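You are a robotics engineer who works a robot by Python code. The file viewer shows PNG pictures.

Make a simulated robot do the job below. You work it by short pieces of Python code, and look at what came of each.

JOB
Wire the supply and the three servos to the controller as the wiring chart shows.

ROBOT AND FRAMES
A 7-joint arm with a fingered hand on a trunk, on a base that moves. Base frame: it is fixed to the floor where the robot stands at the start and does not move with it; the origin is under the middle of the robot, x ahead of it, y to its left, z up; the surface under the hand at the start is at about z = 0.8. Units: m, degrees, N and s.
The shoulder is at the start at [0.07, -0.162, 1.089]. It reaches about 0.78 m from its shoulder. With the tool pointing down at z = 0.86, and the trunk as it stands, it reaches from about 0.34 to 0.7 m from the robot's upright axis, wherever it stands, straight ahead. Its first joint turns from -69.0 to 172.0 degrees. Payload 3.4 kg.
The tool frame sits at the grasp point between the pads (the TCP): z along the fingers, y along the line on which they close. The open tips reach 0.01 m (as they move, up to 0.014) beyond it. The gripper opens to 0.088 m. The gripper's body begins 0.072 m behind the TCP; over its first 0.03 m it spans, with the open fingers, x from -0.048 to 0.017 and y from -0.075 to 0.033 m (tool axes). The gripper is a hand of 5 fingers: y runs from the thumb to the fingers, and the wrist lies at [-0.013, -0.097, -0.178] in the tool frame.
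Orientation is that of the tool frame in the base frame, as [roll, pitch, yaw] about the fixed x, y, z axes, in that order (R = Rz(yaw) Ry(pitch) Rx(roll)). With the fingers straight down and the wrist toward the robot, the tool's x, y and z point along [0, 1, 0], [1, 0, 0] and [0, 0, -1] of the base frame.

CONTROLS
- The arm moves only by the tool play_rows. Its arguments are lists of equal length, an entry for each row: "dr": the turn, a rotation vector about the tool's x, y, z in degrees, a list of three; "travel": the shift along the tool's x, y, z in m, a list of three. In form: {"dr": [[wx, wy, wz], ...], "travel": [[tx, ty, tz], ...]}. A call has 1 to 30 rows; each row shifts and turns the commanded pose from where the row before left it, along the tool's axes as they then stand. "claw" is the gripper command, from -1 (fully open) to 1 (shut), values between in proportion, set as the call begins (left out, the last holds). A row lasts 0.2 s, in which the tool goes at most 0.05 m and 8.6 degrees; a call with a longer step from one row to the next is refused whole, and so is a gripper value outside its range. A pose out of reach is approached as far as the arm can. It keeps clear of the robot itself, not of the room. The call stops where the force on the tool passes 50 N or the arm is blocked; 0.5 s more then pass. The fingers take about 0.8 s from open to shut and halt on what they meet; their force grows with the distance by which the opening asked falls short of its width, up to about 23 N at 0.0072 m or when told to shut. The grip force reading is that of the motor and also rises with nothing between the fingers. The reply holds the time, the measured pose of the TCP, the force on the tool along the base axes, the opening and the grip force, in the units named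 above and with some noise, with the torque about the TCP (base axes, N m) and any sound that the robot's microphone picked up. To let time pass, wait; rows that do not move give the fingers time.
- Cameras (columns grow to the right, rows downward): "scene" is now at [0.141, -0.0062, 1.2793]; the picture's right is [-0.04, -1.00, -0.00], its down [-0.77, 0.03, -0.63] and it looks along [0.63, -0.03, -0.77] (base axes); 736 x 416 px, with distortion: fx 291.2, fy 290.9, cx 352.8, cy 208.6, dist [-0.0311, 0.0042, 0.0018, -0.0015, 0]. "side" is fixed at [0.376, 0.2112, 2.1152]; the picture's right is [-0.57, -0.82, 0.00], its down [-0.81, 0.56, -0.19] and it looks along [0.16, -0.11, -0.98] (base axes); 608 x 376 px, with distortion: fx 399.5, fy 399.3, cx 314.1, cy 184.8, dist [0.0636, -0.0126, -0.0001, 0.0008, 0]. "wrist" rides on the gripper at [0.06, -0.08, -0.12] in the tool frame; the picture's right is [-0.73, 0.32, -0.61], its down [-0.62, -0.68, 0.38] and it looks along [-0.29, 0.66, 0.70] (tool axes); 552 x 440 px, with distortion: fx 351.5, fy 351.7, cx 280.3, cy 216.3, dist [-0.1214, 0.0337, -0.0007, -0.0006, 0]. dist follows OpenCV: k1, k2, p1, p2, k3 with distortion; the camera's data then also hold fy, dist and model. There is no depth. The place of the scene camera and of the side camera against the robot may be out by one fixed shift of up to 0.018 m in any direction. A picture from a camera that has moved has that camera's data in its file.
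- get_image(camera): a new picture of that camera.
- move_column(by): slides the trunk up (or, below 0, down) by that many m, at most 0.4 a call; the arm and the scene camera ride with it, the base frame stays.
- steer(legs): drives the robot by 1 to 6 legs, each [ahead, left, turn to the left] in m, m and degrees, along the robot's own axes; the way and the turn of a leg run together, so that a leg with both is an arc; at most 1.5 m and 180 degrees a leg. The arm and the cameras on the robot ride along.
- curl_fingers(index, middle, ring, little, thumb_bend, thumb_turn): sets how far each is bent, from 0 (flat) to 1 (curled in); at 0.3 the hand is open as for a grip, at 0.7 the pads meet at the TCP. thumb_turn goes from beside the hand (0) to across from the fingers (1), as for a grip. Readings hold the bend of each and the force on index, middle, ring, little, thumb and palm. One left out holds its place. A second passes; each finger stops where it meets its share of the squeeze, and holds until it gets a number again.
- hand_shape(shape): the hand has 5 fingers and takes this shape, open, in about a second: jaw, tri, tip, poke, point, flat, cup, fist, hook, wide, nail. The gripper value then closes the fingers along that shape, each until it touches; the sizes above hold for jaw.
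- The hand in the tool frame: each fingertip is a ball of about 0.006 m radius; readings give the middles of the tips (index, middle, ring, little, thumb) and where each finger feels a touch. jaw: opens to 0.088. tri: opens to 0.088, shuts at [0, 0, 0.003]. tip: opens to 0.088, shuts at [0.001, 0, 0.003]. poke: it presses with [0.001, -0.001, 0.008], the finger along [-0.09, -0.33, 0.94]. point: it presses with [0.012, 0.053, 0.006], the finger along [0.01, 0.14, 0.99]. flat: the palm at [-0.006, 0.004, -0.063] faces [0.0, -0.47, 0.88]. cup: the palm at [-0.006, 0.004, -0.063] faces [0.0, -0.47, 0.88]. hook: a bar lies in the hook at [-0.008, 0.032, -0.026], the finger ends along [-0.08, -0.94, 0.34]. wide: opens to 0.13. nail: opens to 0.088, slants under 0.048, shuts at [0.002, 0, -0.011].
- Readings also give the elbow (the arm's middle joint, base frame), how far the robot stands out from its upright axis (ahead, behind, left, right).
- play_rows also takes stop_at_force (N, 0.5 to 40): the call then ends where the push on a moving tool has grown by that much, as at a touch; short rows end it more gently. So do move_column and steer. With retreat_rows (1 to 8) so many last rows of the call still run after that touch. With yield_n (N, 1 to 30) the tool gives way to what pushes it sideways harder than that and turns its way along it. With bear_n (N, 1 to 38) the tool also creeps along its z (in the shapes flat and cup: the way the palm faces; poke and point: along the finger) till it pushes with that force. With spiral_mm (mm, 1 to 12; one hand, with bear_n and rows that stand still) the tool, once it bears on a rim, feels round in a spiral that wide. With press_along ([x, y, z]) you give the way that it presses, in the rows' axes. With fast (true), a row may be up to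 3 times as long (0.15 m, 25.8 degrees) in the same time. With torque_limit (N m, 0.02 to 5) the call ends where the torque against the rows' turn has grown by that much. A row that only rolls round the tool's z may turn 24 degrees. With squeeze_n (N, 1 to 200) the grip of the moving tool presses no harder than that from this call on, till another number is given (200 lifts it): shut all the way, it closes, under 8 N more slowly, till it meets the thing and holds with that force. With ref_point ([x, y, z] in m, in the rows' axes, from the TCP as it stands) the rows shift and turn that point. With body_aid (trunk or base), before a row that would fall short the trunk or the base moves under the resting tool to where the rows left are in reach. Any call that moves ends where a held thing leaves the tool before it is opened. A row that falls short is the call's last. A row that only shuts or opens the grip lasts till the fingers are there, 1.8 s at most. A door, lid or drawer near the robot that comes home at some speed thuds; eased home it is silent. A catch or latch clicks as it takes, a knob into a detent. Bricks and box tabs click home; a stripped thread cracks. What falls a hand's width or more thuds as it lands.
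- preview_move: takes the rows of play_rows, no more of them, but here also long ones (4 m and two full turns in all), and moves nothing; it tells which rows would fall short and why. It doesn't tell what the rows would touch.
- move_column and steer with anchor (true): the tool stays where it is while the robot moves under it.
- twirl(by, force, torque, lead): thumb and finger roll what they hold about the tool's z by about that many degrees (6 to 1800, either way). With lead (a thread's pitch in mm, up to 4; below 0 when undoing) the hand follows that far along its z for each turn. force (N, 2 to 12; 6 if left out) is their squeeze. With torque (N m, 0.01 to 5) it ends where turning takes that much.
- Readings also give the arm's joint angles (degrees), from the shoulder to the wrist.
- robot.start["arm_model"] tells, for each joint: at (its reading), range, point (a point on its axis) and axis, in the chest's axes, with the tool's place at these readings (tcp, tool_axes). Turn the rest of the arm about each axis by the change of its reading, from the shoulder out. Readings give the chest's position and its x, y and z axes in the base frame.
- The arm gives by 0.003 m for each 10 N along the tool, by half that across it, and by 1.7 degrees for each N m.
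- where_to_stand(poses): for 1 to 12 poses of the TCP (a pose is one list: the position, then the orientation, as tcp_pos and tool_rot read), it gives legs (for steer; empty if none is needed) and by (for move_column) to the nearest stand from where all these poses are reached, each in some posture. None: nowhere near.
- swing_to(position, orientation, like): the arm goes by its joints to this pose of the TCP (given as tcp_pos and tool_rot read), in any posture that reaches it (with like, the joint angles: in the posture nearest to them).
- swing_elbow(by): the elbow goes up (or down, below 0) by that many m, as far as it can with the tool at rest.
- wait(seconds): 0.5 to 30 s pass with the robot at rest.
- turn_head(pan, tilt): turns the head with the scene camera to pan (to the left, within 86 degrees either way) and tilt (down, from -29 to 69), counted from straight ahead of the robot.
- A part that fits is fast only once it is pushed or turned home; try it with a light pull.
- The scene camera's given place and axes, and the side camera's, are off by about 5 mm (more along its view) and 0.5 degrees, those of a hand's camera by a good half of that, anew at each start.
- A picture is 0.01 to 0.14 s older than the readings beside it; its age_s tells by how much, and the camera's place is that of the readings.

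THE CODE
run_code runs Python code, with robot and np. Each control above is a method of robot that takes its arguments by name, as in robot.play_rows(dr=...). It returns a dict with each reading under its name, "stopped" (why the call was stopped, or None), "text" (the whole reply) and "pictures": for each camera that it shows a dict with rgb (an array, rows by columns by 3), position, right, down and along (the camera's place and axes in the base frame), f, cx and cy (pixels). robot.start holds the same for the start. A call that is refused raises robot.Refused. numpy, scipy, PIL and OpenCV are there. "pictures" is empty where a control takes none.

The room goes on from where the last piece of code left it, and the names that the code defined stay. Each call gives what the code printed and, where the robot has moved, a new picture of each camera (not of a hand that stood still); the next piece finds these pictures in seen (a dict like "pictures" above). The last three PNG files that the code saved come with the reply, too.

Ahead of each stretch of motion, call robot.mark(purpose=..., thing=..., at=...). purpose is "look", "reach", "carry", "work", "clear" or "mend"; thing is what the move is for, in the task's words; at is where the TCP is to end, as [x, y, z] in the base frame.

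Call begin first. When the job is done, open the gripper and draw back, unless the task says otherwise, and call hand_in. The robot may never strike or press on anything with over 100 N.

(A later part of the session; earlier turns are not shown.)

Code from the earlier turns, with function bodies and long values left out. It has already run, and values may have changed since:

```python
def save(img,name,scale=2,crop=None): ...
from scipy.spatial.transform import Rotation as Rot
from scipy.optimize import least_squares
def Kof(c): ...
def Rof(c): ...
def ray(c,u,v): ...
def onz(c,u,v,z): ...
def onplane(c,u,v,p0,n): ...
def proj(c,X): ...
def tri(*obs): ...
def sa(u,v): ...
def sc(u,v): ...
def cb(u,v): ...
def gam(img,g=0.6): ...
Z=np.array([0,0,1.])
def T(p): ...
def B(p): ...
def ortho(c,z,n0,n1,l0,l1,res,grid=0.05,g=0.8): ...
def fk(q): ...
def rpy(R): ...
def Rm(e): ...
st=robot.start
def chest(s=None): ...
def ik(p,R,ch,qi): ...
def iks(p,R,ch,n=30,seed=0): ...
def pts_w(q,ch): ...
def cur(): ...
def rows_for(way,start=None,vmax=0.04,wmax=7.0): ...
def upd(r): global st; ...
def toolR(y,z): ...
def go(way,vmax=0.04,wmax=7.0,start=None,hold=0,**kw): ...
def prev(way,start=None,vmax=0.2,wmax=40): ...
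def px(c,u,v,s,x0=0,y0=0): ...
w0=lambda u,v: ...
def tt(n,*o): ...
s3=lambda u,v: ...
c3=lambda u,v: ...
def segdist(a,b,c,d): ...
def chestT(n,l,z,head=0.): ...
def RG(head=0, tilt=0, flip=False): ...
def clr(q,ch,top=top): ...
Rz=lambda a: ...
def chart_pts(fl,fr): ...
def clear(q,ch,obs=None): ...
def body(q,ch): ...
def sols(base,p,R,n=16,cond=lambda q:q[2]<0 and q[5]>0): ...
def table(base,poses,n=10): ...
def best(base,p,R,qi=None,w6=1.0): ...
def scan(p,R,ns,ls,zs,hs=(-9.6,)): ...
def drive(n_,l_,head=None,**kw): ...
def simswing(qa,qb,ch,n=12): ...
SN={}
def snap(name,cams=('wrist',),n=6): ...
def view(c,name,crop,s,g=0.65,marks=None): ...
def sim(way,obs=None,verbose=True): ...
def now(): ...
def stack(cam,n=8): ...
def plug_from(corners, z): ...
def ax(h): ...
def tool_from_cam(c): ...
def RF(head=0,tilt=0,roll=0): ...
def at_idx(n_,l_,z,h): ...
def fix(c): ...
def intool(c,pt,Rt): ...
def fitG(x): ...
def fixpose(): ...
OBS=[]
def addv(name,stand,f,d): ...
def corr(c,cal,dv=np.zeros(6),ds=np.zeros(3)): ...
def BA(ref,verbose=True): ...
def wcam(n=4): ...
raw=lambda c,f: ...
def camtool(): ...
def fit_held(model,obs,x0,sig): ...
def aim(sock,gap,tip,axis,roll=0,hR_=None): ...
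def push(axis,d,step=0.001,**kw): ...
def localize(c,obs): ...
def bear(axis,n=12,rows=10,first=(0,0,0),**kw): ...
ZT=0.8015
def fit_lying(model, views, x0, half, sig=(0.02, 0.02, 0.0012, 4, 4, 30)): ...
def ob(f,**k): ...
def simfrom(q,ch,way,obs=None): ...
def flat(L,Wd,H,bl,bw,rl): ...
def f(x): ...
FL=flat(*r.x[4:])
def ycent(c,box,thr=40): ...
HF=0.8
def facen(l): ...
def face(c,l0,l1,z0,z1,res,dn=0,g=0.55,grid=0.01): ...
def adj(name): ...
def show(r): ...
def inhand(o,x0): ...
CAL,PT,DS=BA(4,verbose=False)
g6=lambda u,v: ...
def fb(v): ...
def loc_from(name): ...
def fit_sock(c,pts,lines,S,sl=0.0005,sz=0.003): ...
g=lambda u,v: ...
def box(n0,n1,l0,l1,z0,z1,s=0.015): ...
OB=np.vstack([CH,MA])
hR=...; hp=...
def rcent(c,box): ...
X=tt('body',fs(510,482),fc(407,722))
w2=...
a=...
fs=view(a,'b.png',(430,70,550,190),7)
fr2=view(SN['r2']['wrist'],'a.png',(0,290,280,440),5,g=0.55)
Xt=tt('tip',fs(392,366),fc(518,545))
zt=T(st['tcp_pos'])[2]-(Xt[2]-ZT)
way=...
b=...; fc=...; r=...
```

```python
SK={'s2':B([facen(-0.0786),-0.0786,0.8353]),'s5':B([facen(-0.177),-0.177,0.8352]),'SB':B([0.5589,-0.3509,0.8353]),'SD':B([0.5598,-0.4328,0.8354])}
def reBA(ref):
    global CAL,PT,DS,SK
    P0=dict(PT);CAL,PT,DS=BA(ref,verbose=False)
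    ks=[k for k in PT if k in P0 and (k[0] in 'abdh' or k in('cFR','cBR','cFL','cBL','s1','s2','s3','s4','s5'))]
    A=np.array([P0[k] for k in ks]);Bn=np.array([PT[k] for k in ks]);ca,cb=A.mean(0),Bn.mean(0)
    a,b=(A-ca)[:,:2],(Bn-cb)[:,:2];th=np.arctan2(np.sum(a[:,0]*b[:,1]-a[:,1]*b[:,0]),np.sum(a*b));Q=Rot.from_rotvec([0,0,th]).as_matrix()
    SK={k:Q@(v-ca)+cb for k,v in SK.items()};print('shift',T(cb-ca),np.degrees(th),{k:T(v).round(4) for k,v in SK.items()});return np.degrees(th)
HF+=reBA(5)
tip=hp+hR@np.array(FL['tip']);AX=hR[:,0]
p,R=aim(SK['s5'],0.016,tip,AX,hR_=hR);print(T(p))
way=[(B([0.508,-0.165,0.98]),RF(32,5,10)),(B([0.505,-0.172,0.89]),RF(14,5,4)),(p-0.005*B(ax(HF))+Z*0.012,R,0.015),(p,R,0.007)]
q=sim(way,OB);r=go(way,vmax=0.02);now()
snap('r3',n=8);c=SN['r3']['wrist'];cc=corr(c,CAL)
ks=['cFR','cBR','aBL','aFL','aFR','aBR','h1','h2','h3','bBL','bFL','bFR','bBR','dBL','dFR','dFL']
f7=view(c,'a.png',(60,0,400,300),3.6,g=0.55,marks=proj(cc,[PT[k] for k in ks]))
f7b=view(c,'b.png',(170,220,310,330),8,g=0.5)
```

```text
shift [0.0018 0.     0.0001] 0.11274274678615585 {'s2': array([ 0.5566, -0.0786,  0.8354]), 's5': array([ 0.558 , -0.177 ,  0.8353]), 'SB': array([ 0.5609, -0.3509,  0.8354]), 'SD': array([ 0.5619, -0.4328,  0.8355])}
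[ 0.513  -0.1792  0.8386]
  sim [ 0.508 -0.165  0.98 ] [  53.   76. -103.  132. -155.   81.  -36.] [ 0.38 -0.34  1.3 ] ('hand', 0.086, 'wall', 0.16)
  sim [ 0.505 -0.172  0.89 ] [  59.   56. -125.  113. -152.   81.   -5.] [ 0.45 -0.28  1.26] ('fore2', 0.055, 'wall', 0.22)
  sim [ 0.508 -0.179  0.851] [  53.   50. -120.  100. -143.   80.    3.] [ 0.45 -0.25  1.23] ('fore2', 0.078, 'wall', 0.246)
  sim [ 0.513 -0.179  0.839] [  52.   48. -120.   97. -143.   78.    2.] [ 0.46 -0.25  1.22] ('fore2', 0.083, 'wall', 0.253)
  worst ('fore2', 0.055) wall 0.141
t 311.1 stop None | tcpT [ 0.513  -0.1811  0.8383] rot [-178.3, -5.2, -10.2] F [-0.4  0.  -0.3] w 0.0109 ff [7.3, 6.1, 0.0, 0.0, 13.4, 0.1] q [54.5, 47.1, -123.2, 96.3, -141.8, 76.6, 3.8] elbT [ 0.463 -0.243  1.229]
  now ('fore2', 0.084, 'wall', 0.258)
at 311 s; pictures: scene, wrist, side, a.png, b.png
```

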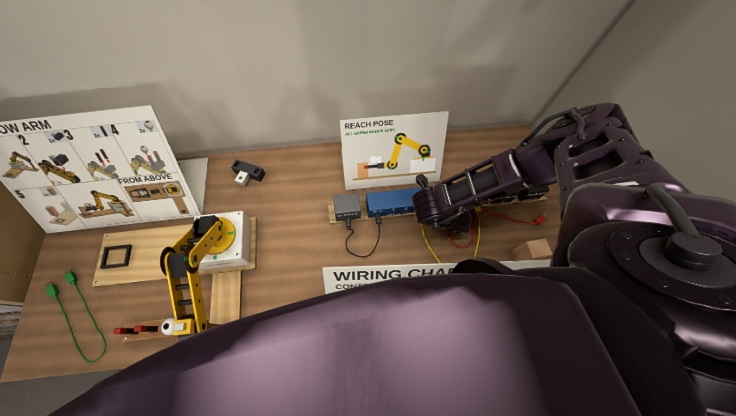

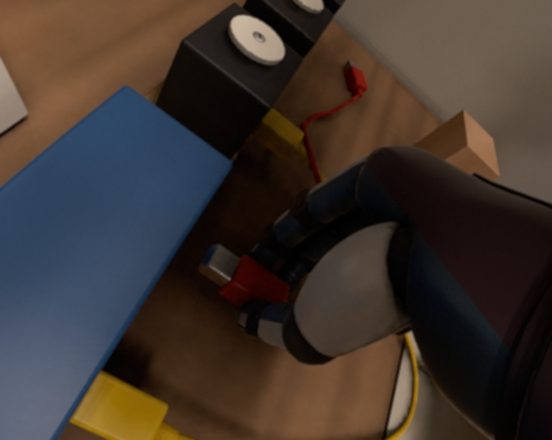

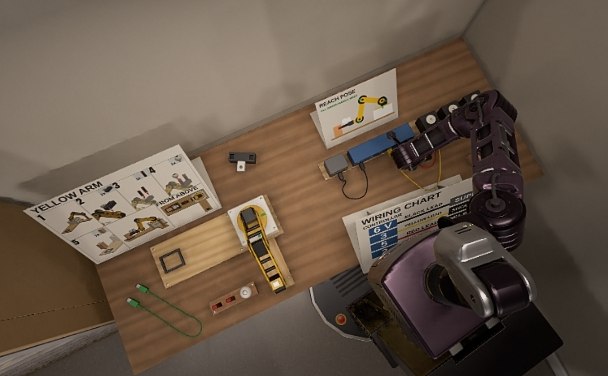

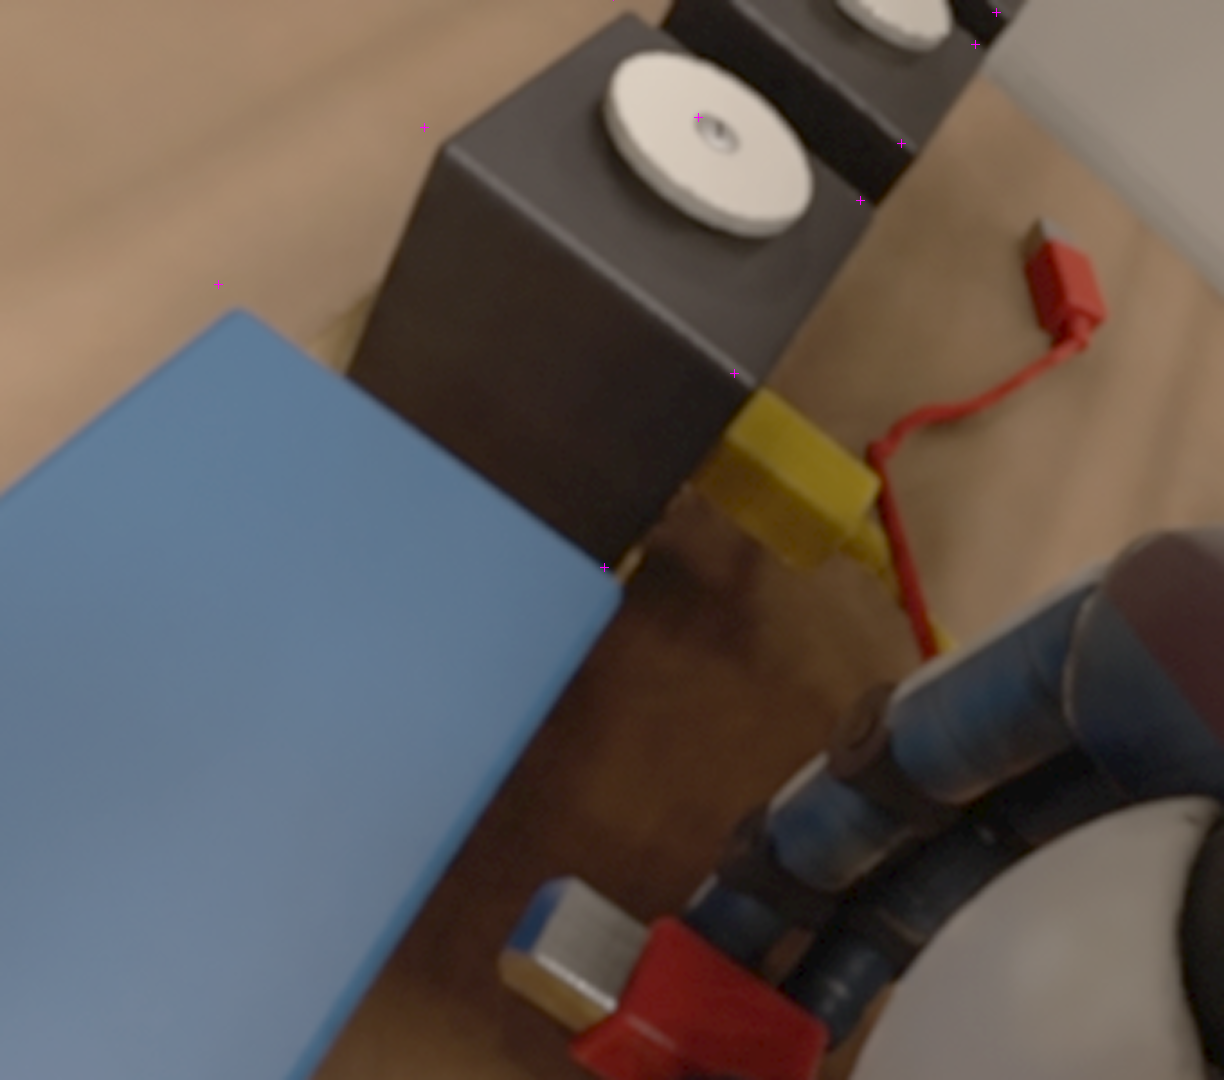

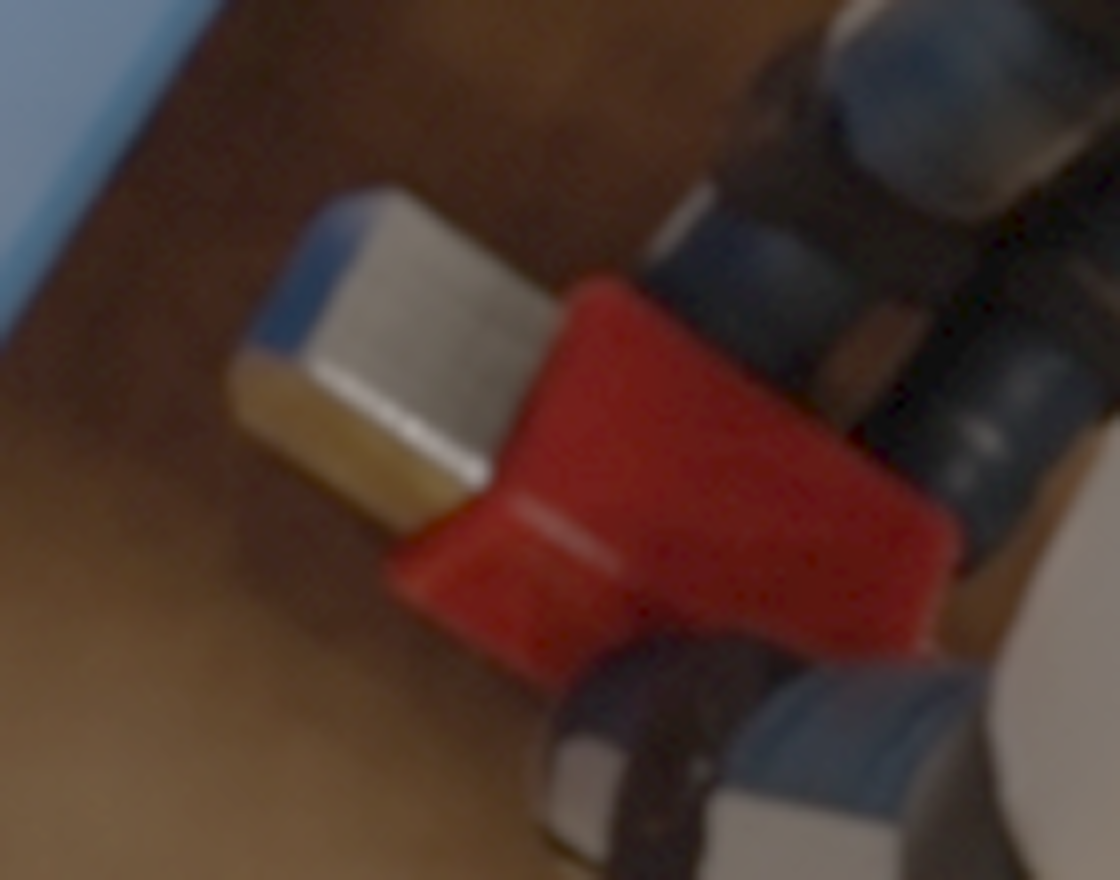

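```python
addv('r3',5,f7,dict(cBR=(238,305),cFR=(628,586),aBL=(443,143),aBR=(630,10),aFL=(753,388),aFR=(879,210),h1=(718,129),bFL=(917,152),bFR=(988,50)))
V=[v for v in OBS if v[0]=='r2'][0];V[1]=55
HF+=reBA(5);print(DS,CAL*[1e3,1e3,1e3,57.3,57.3,57.3],HF)
oh=ob(f7b,FRT=(598,262),RRT=(968,520),FLT=(492,490),FLB=(382,572),bTL=(303,362),bTR=(395,185))[1]
hp,hR=fit_held(FL,oh,[0.003,-0.0015,0.0035,-1.5,-5,-1.5],np.array([.003,.0005,.002,3,3,3]))
pl,Rl=loc_from('r3');tip=hp+hR@np.array(FL['tip']);AX=hR[:,0]
print('tip now',T(pl+Rl@tip),'axis',T(Rl@AX),st['fingertips'])
```

```text
shift [-0.0027  0.0003 -0.0001] -0.06618967166967409 {'s2': array([ 0.5542, -0.0783,  0.8353]), 's5': array([ 0.5555, -0.1767,  0.8352]), 'SB': array([ 0.5581, -0.3506,  0.8353]), 'SD': array([ 0.559 , -0.4325,  0.8354])}
{0: array([-0.0021,  0.0011, -0.0002]), 1: array([-0.0002,  0.0013,  0.0001]), 2: array([-0.0012,  0.0004,  0.0007]), 3: array([-0.0022,  0.0005, -0.0032]), 4: array([-0.0016, -0.0001,  0.0014]), 55: array([-0.0022,  0.0012, -0.0011])} [ 1.1392 -1.6993  1.9512  0.0762  0.1908  0.0285] 0.8465530751164818
held [ 0.0036 -0.0015  0.0028  2.264  -3.9034 -1.0342] res [ 0.2  0.2 -0.2  0.  -0.3  0.6  0.9 -1.1 -0.6  0.   0.   0.2  0.2 -0.1 -0.4  1.3  0.4  0.2]
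  tip [ 0.0293 -0.002   0.0045] axis [ 0.9975 -0.018   0.0681]
loc [ 0.3 -0.4 -0.3] [ 0.06 -0.08 -0.03] rms 0.33
tip now [ 0.5425 -0.1772  0.8352] axis [0.9996 0.0072 0.0262] [[0.0072, 0.009, 0.0036], [-0.0089, 0.0101, 0.0029], [-0.0211, -0.0031, -0.0549], [-0.0322, -0.0041, -0.06], [0.0002, -0.0141, 0.0022]]
at 311 s; pictures: none, as the robot has not moved
```

```python
hR2=Rot.from_euler('xyz',[1.0,-4.4,-1.3],degrees=True).as_matrix();AX=hR2[:,0]
p1,R1=aim(SK['s5'],0.007,tip,AX,hR_=hR2);p1=p1+B([0,0.0004,0]);print(T(p1-pl))
robot.mark(purpose='work',thing='red lead into socket 5',at=aim(SK['s5'],-0.0125,tip,AX,hR_=hR2)[0].tolist())
r=go([(p1,R1)],start=(pl,Rl),vmax=0.004)
r=push(AX,0.018,stop_at_force=6)
p,R=fixpose();print('tip',T(p+R@tip),T(r['wrist_force']),r['wrist_torque'])
c=wcam(4);f_=view(c,'b.png',(200,220,320,340),8,g=0.45)
```

```text
[0.006  0.0009 0.0006]
t 311.9 stop None | tcpT [ 0.5195 -0.1777  0.8379] rot [178.8, -4.6, -9.9] F [-0.7 -0.   0. ] w 0.0109 ff [7.4, 6.1, 0.0, 0.1, 13.5, 0.1] q [55.9, 44.2, -124.9, 94.1, -138.8, 78.6, 3.4] elbT [ 0.469 -0.231  1.225]
t 315.4 stop stopped in row 15: the force on the tool changed by as much as was asked; the commanded pose now lies on the row's line, as far along as the tool got | tcpT [ 0.5274 -0.1797  0.8371] rot [178.7, -4.1, -10.0] F [-2.5 -0.5  0.9] w 0.0109 ff [6.9, 6.8, 0.1, 0.0, 13.5, 0.0] q [56.3, 43.7, -124.4, 92.1, -137.6, 77.9, 1.4] elbT [ 0.476 -0.228  1.226]
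[[0.0072, 0.0061, 0.0036], [-0.0092, 0.0065, 0.0027], None, None, [-0.001, -0.0103, 0.002]] None None
tip [ 0.5574 -0.1772  0.8354] [-2.5465 -0.5342  0.9   ] [-0.01, 0.01, 0.02]
at 315 s; pictures: scene, wrist, side, b.png
```

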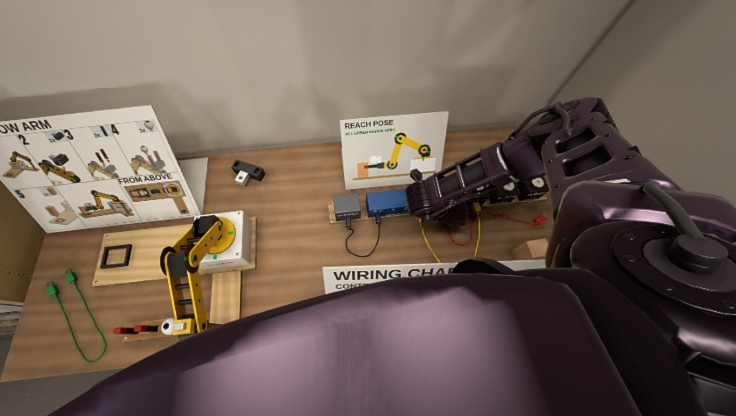

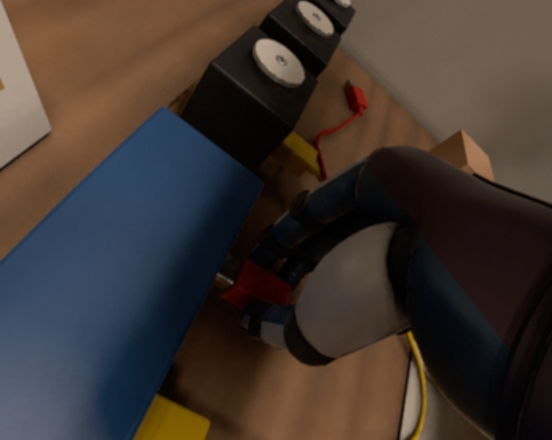

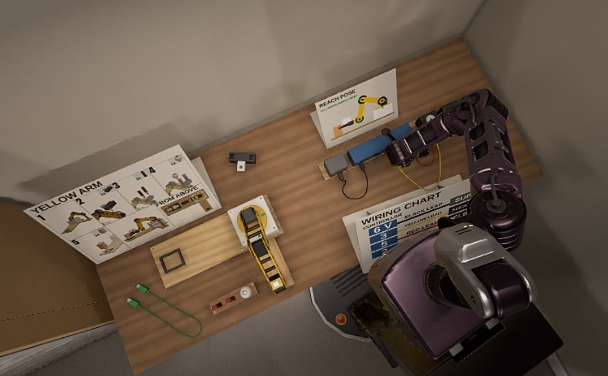

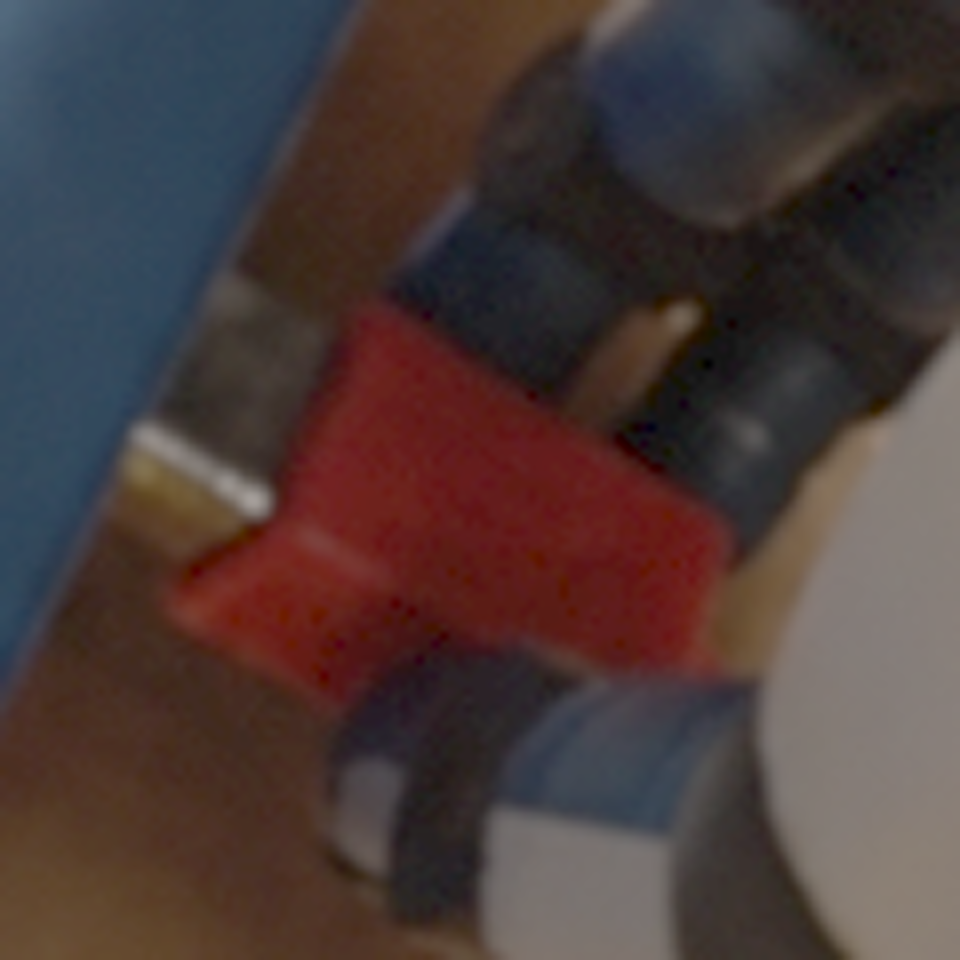

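```python
snap('r4',n=8);c=SN['r4']['wrist'];cc=corr(c,CAL)
f7=view(c,'a.png',(100,0,400,300),4,g=0.55,marks=proj(cc,[PT[k] for k in ks]))
f7b=view(c,'b.png',(200,230,310,330),10,g=0.45)
c3=SN['r3']['wrist'];f3=view(c3,'c.png',(50,350,210,440),7,g=0.6)
```

```text
at 315 s; pictures: a.png, b.png, c.png
```

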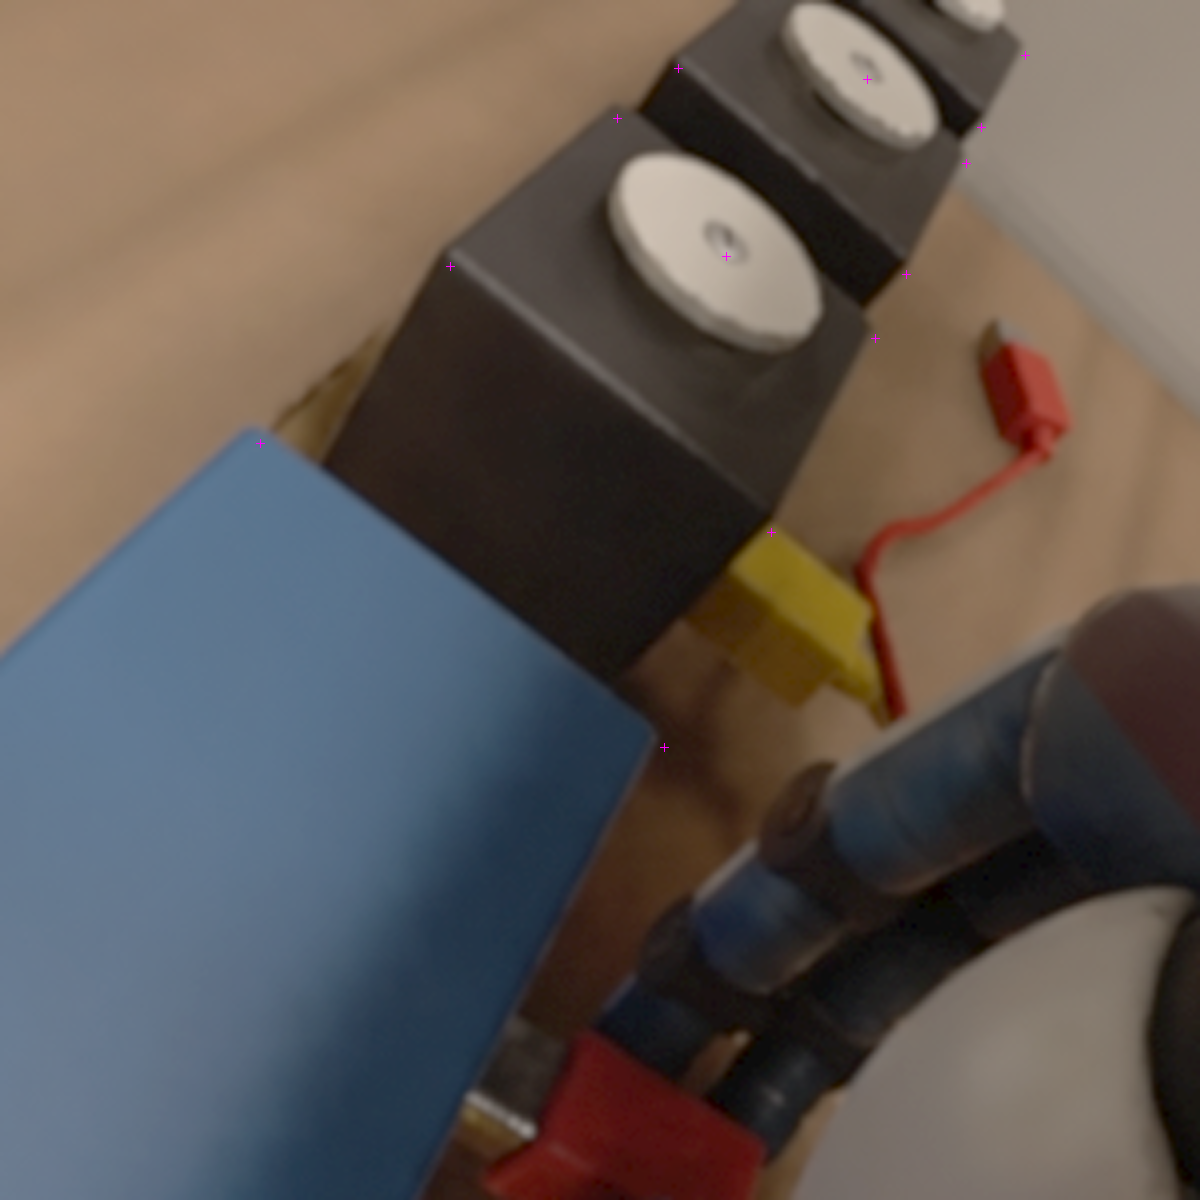

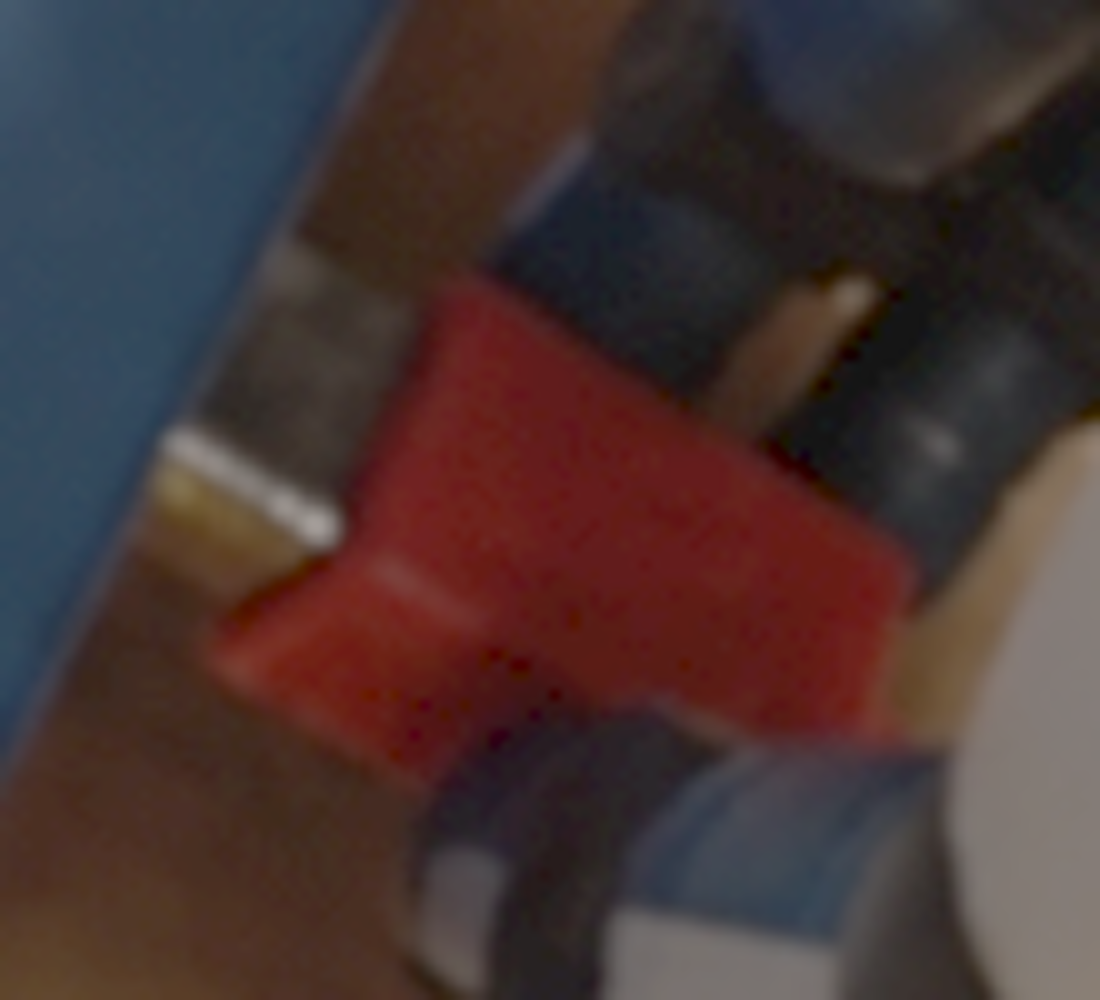

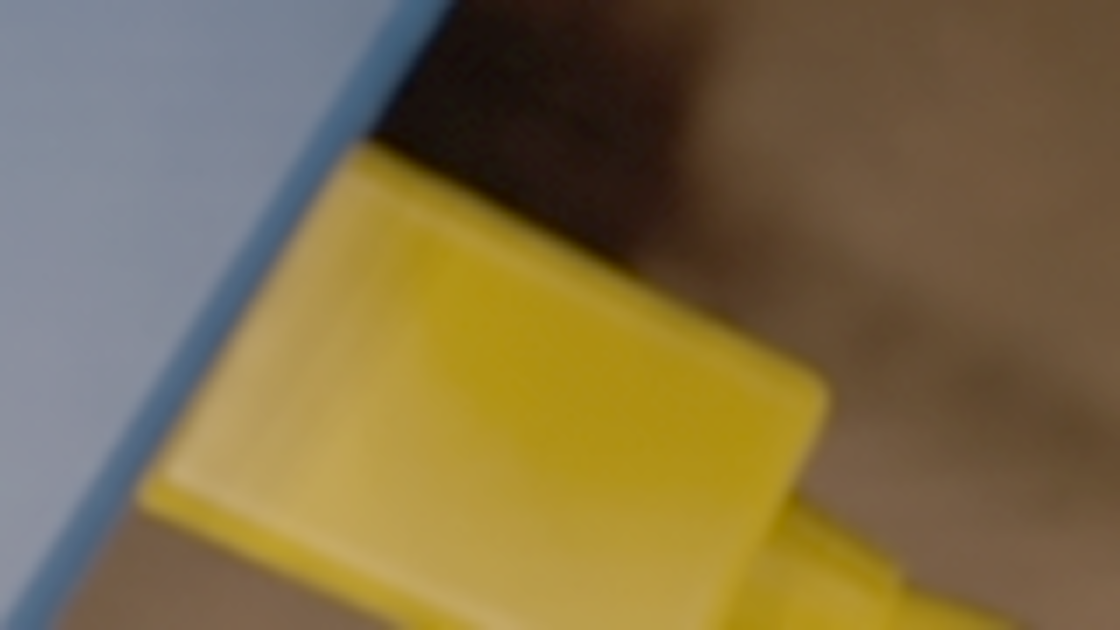

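```python
addv('r4',5,f7,dict(cBR=(254,423),cFR=(660,735),aBL=(446,250),aBR=(617,103),aFL=(772,514),aFR=(872,322),h1=(726,240),bBL=(679,55),bFL=(906,260),bFR=(964,148),h2=(867,65),dFL=(982,113),dFR=(1024,43)))
HF+=reBA(5)
def adj2(name):
    V=[v for v in OBS if v[0]==name][0];c=corr(V[2],CAL,np.zeros(6),DS.get(V[1],np.zeros(3)));o={k:v for k,v in V[3].items() if k in PT}
    def f(x):
        d=corr(c,np.zeros(6),x);return np.r_[(proj(d,[PT[k] for k in o])-np.array(list(o.values()))).ravel()/0.6,x[:3]/0.0015,x[3:]/0.003]
    r=least_squares(f,np.zeros(6),x_scale=0.001);print(name,(r.x*[1e3,1e3,1e3,57,57,57]).round(2));return corr(c,np.zeros(6),r.x)
c3a=adj2('r3');print('cam',T(c3a['position']))
for nm,uv,z in [('R front',(372,138),0.841),('R rear',(838,385),0.841),('Ltop',(160,480),0.841),('Lsil',(138,507),0.8305),('Lsil',(370,630),0.8305),('rear edge',(725,600),0.841)]:
    print(nm,T(onz(*px(c3a,*uv,7,50,350),z)))
c4a=adj2('r4');ct=camtool();Rl=Rof(c4a)@Rof(ct).T;pl=c4a['position']-Rl@ct['position']
oh=ob(f7b,FRT=(455,265),RRT=(925,565),FLT=(340,552),FLB=(200,655))[1]
hp4,hR4=fit_held(FL,oh,[0.003,-0.002,0.0028,1.5,-4,-3],np.array([.003,.0006,.0007,2,3,4]))
print('tcp',T(pl),'tip',T(pl+Rl@(hp4+hR4@np.array(FL['tip']))),'axis',T(Rl@hR4[:,0]))
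for k in ['s1','s2','s3','s4','s5','cFR']:print(k,T(PT[k]))
```

```text
shift [ 0.0007 -0.0002  0.0001] 0.029440439060201974 {'s2': array([ 0.5547, -0.0785,  0.8355]), 's5': array([ 0.5561, -0.1769,  0.8354]), 'SB': array([ 0.5588, -0.3508,  0.8355]), 'SD': array([ 0.5598, -0.4327,  0.8356])}
r3 [ 0.77 -0.53 -0.04  0.04 -0.1   0.  ]
cam [ 0.5615 -0.1068  0.9646]
R front [ 0.5534 -0.1208  0.841 ]
R rear [ 0.5296 -0.1211  0.841 ]
Ltop [ 0.5532 -0.1058  0.841 ]
Lsil [ 0.5526 -0.1044  0.8305]
Lsil [ 0.541  -0.1042  0.8305]
rear edge [ 0.5297 -0.1112  0.841 ]
r4 [-0.47 -0.01 -0.86  0.11  0.01 -0.07]
held [ 0.0023 -0.0021  0.0028  3.1702 -4.1524 -3.0967] res [ 0.2 -0.2 -0.2 -0.  -0.6  0.8  0.7 -0.8 -0.2 -0.2  0.   0.8 -0.1 -0. ]
  tip [ 0.0279 -0.0035  0.0047] axis [ 0.9959 -0.0539  0.0724]
tcp [ 0.5278 -0.1779  0.8376] tip [ 0.556  -0.1747  0.8349] axis [ 0.999   0.0446 -0.0009]
s1 [ 0.5532 -0.0451  0.8357]
s2 [ 0.554  -0.0785  0.8354]
s3 [ 0.5542 -0.111   0.8352]
s4 [ 0.5548 -0.1438  0.8348]
s5 [ 0.5552 -0.1768  0.8348]
cFR [ 0.5563 -0.2015  0.8636]
at 315 s; pictures: none, as the robot has not moved
```

```python
for k in ('s2','s5'): SK[k]=SK[k]+B([0,-0.0018,0])
robot.mark(purpose='mend',thing='red lead into socket 5',at=(pl+B([-0.002,-0.003,0])).tolist())
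r=robot.play_rows(dr=[[0,0,0],[0,0,0.7],[0,0,0]],travel=[(-AX*0.0035).tolist(),[0,0.0026,0],[0,0,0]]);upd(r)
snap('r5',n=8);c=SN['r5']['wrist'];cc=corr(c,CAL)
f7=view(c,'a.png',(100,0,400,300),4,g=0.55,marks=proj(cc,[PT[k] for k in ks]))
f7b=view(c,'b.png',(200,230,310,330),10,g=0.45)
```

```text
t 316.1 stop None | tcpT [ 0.5259 -0.1813  0.8378] rot [179.0, -4.3, -10.5] F [-0.8  0.1  0.2] w 0.0108 ff [7.0, 6.1, 0.1, 0.0, 13.3, 0.0] q [56.2, 44.3, -124.3, 92.6, -137.8, 77.9, 1.9] elbT [ 0.473 -0.229  1.228]
at 316 s; pictures: scene, wrist, side, a.png, b.png
```

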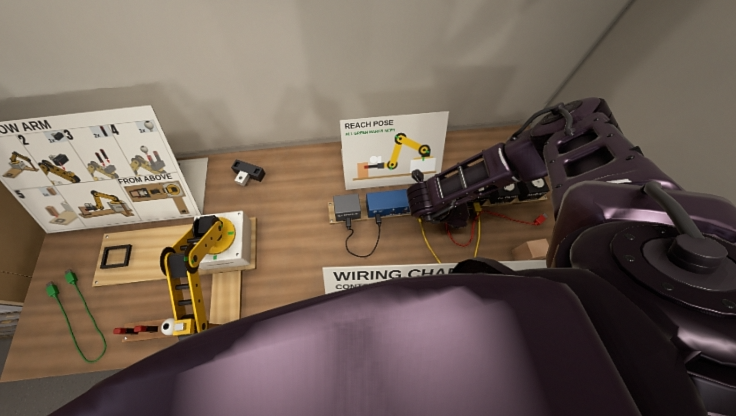

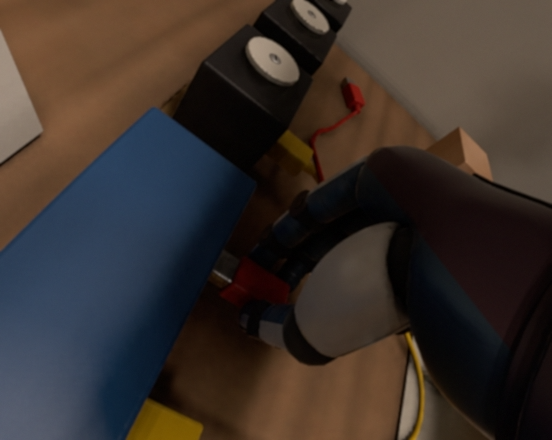

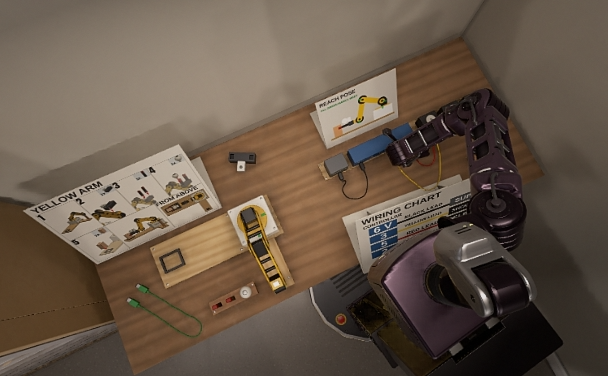

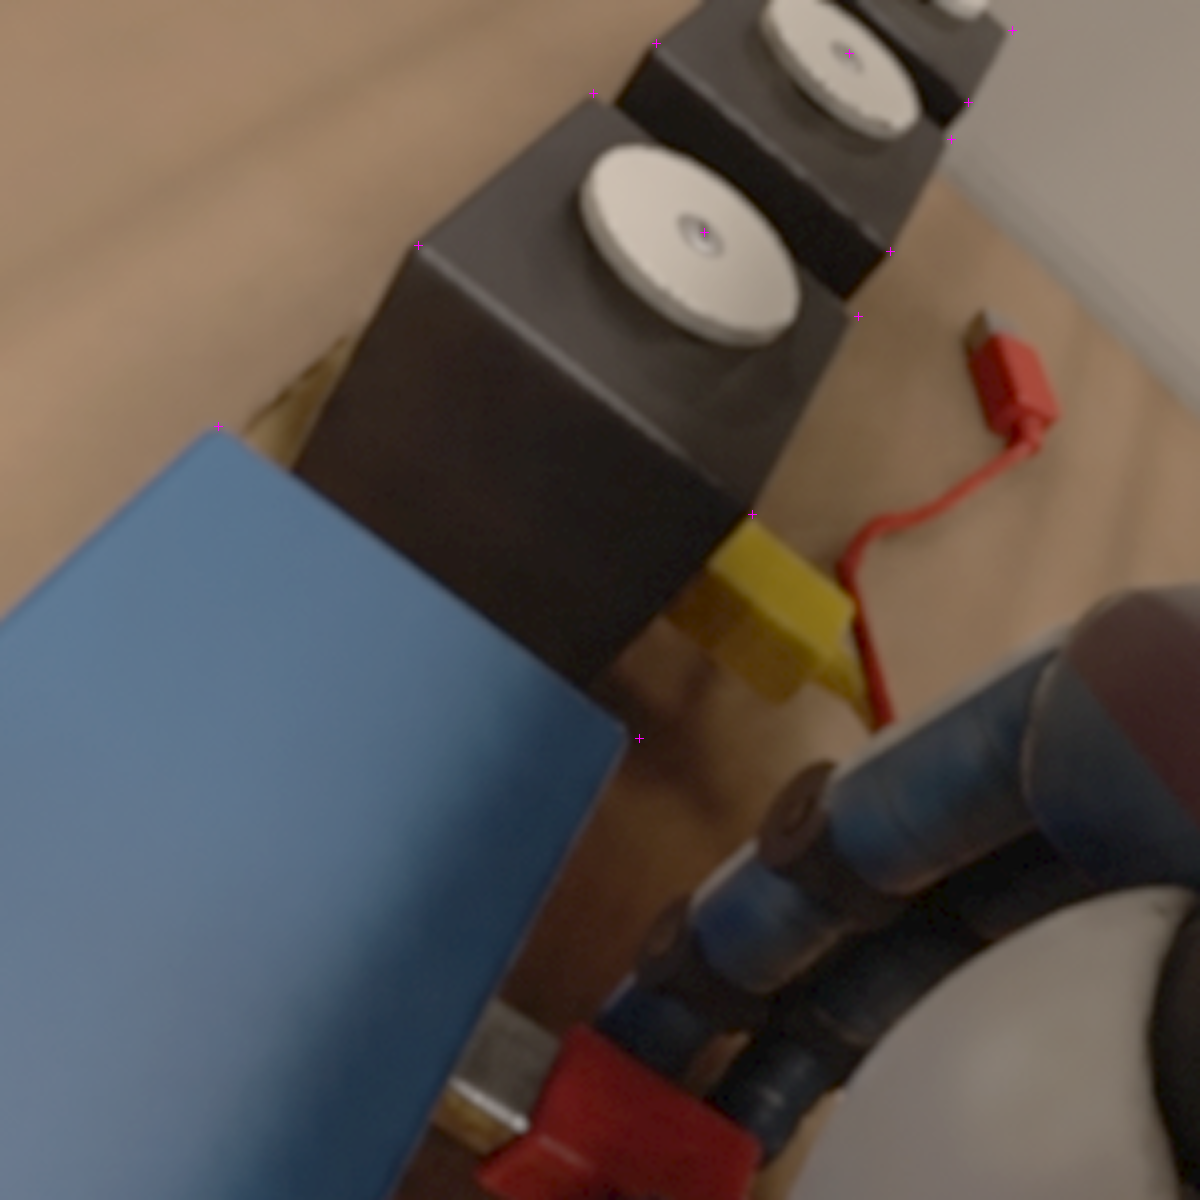

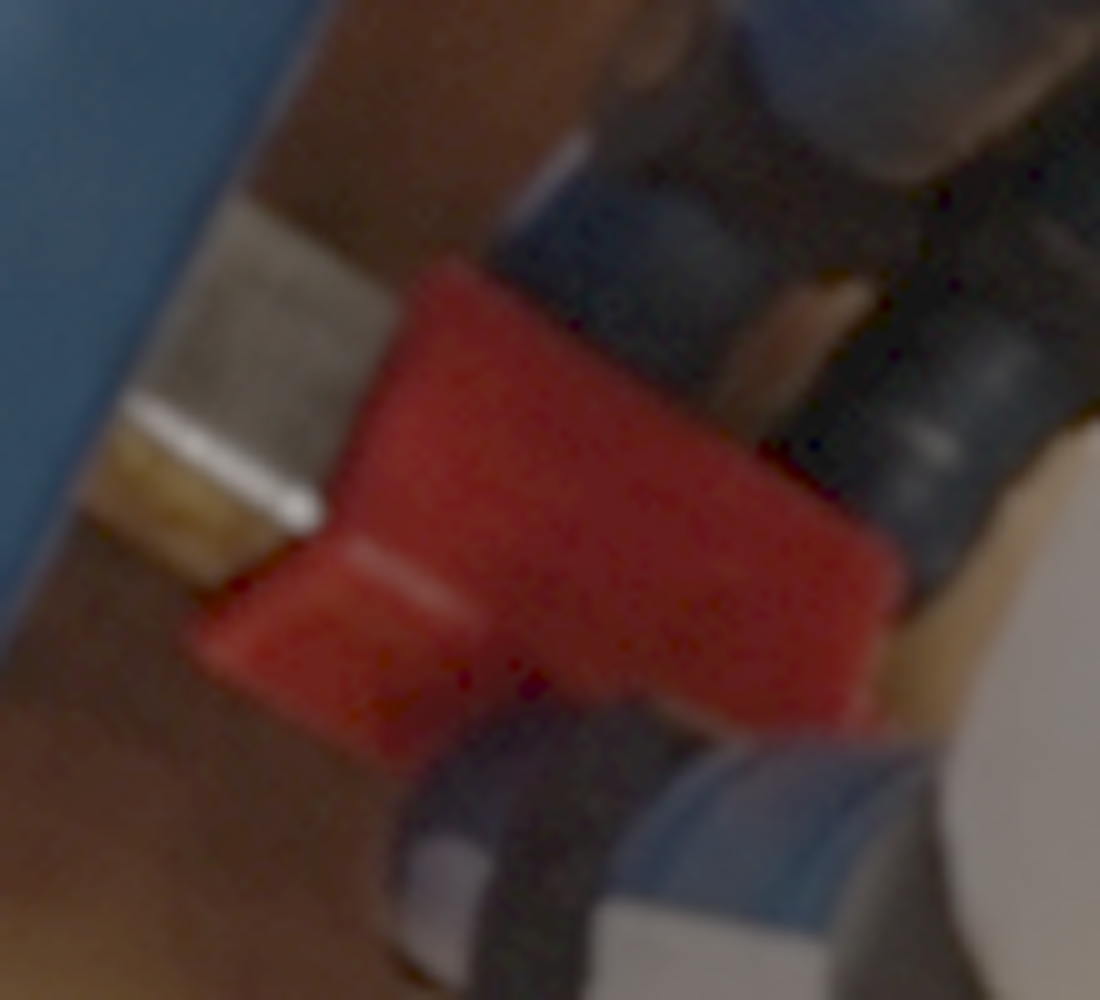

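```python
addv('r5',5,f7,dict(cBR=(216,425),cFR=(632,733),aBL=(417,244),aBR=(590,95),aFL=(750,510),aFR=(853,316),h1=(703,233),bBL=(655,47),bFL=(888,250),bFR=(949,139),h2=(847,55),dFL=(968,103),dFR=(1009,31)))
def hand_by(name):
    c=adj2(name);ct=camtool();Rl=Rof(c)@Rof(ct).T;return c['position']-Rl@ct['position'],Rl
pl,Rl=hand_by('r5')
oh=ob(f7b,FRT=(440,245),RRT=(915,555),FLT=(320,530),FLB=(182,638))[1]
hp,hR=fit_held(FL,oh,[0.003,-0.0018,0.0028,1.5,-4,-2],np.array([.003,.0006,.0007,2,3,4]));tip=hp+hR@np.array(FL['tip'])
tw=pl+Rl@tip;print('tcp',T(pl),'tip',T(tw),'axis',T(Rl@hR[:,0]),T(SK['s5']))
e=T(SK['s5']-tw);e[0]=0;print(e)
if np.abs(e).max()<0.0025:
    AX=Rl.T@B(ax(HF))
    robot.mark(purpose='work',thing='red lead into socket 5',at=(pl+0.015*B(ax(HF))).tolist())
    r=robot.play_rows(dr=[[0,0,0]]*15,travel=[(Rl.T@B(e)).tolist()]+[(AX*0.001).tolist()]*14,stop_at_force=6);upd(r)
    p,R=fixpose();print('tip',T(p+R@tip),T(r['wrist_force']),r['wrist_torque'])
    c=wcam(4);f_=view(c,'b.png',(200,220,320,340),8,g=0.45)
```

```text
r5 [-0.54  0.96  0.86  0.02 -0.06  0.09]
held [ 0.0032 -0.002   0.0028  3.174  -4.8446 -2.2023] res [ 0.3  0.1 -0.4 -0.1 -0.6  0.8  0.8 -1.   0.1 -0.3  0.   0.8 -0.3 -0.1]
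  tip [ 0.0288 -0.003   0.005 ] axis [ 0.9957 -0.0383  0.0845]
tcp [ 0.5257 -0.18    0.8377] tip [ 0.5549 -0.1776  0.8348] axis [ 0.9997  0.0208 -0.0097] [ 0.5561 -0.1787  0.8354]
[ 0.     -0.0011  0.0005]
t 318.0 stop stopped in row 7: the force on the tool changed by as much as was asked; the commanded pose now lies on the row's line, as far along as the tool got | tcpT [ 0.5272 -0.1842  0.8386] rot [178.8, -4.2, -10.6] F [-3.3 -1.  -0.1] w 0.0109 ff [8.3, 5.9, 0.1, 0.0, 13.8, 0.0] q [56.2, 44.4, -124.2, 92.1, -137.6, 77.5, 1.3] elbT [ 0.475 -0.228  1.226]
tip [ 0.5568 -0.1807  0.8349] [-3.2849 -0.964  -0.1   ] [0.01, 0.0, 0.0]
at 318 s; pictures: scene, wrist, side, b.png
```

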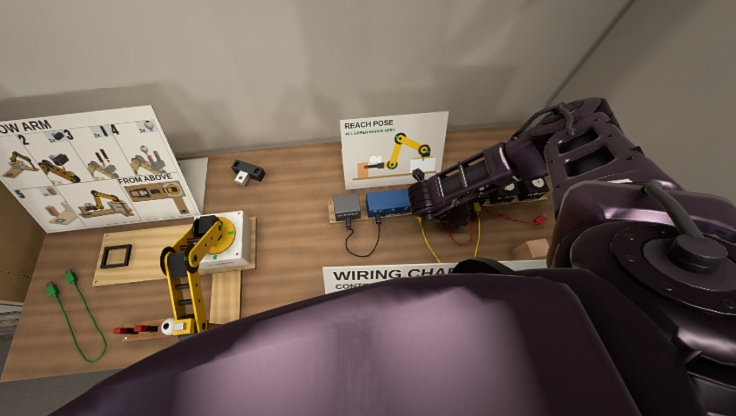

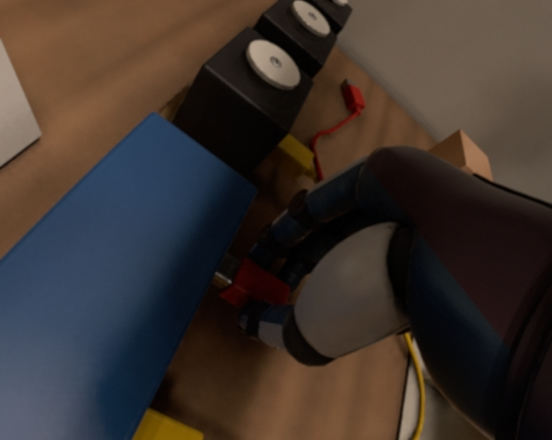

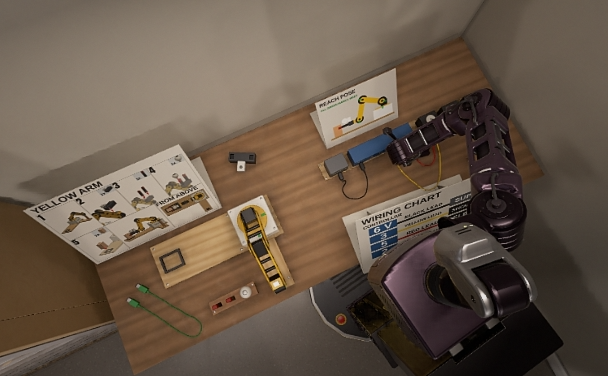

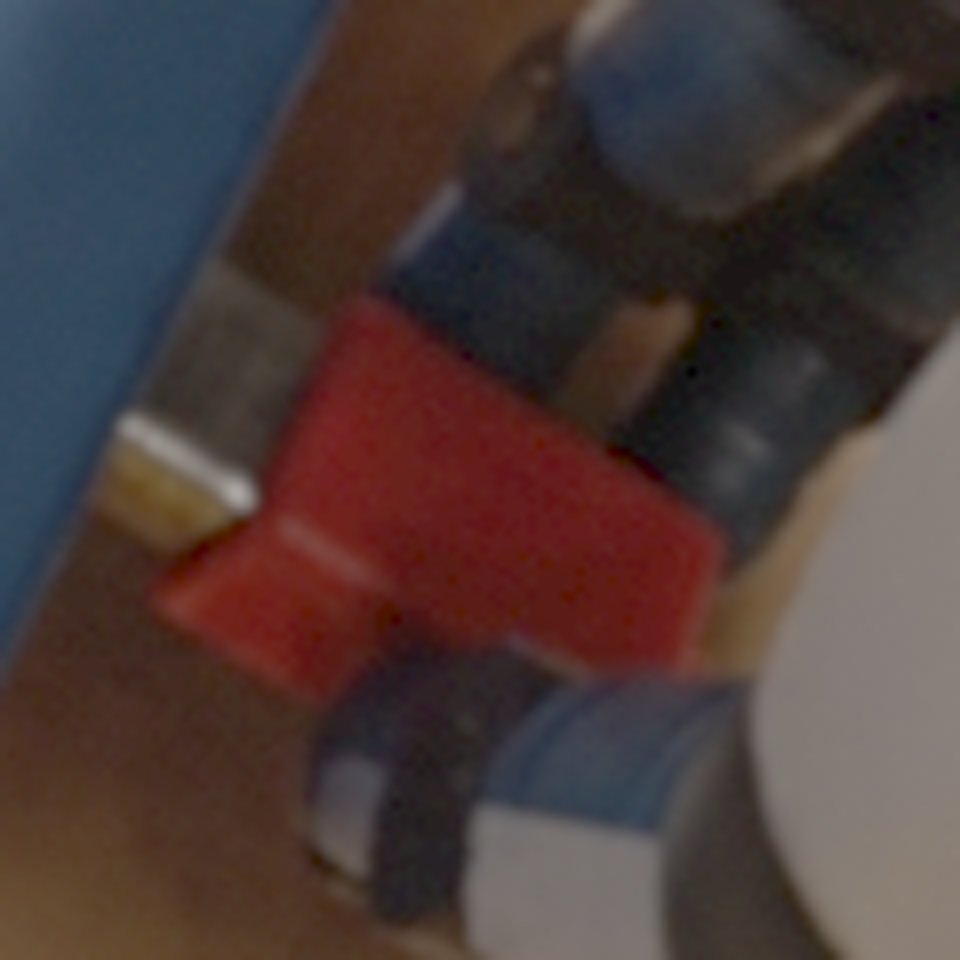

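```python
r=robot.play_rows(dr=[[0,0,0]]*11,travel=[[0,-0.0004,0]]*7+[[0,0,0]]*4,bear_n=4,press_along=AX.tolist());upd(r)
p,R=fixpose();print('tip',T(p+R@tip),T(r['wrist_force']),r['wrist_torque'],r.get('mean force'))
c=wcam(4);f_=view(c,'b.png',(200,220,320,340),8,g=0.45)
```

```text
t 320.4 stop None | tcpT [ 0.529  -0.1807  0.8384] rot [178.8, -4.2, -10.6] F [-3.2 -1.8 -0.3] w 0.0103 ff [8.8, 5.8, 0.0, 0.1, 13.2, 0.1] q [56.4, 43.9, -124.0, 91.7, -137.2, 77.7, 1.0] elbT [ 0.475 -0.226  1.225]
tip [ 0.5584 -0.1779  0.8353] [-3.1509 -1.7526 -0.3   ] [0.02, 0.03, -0.03] [-3.55, -0.97, 0.11]
at 320 s; pictures: scene, wrist, side, b.png
```

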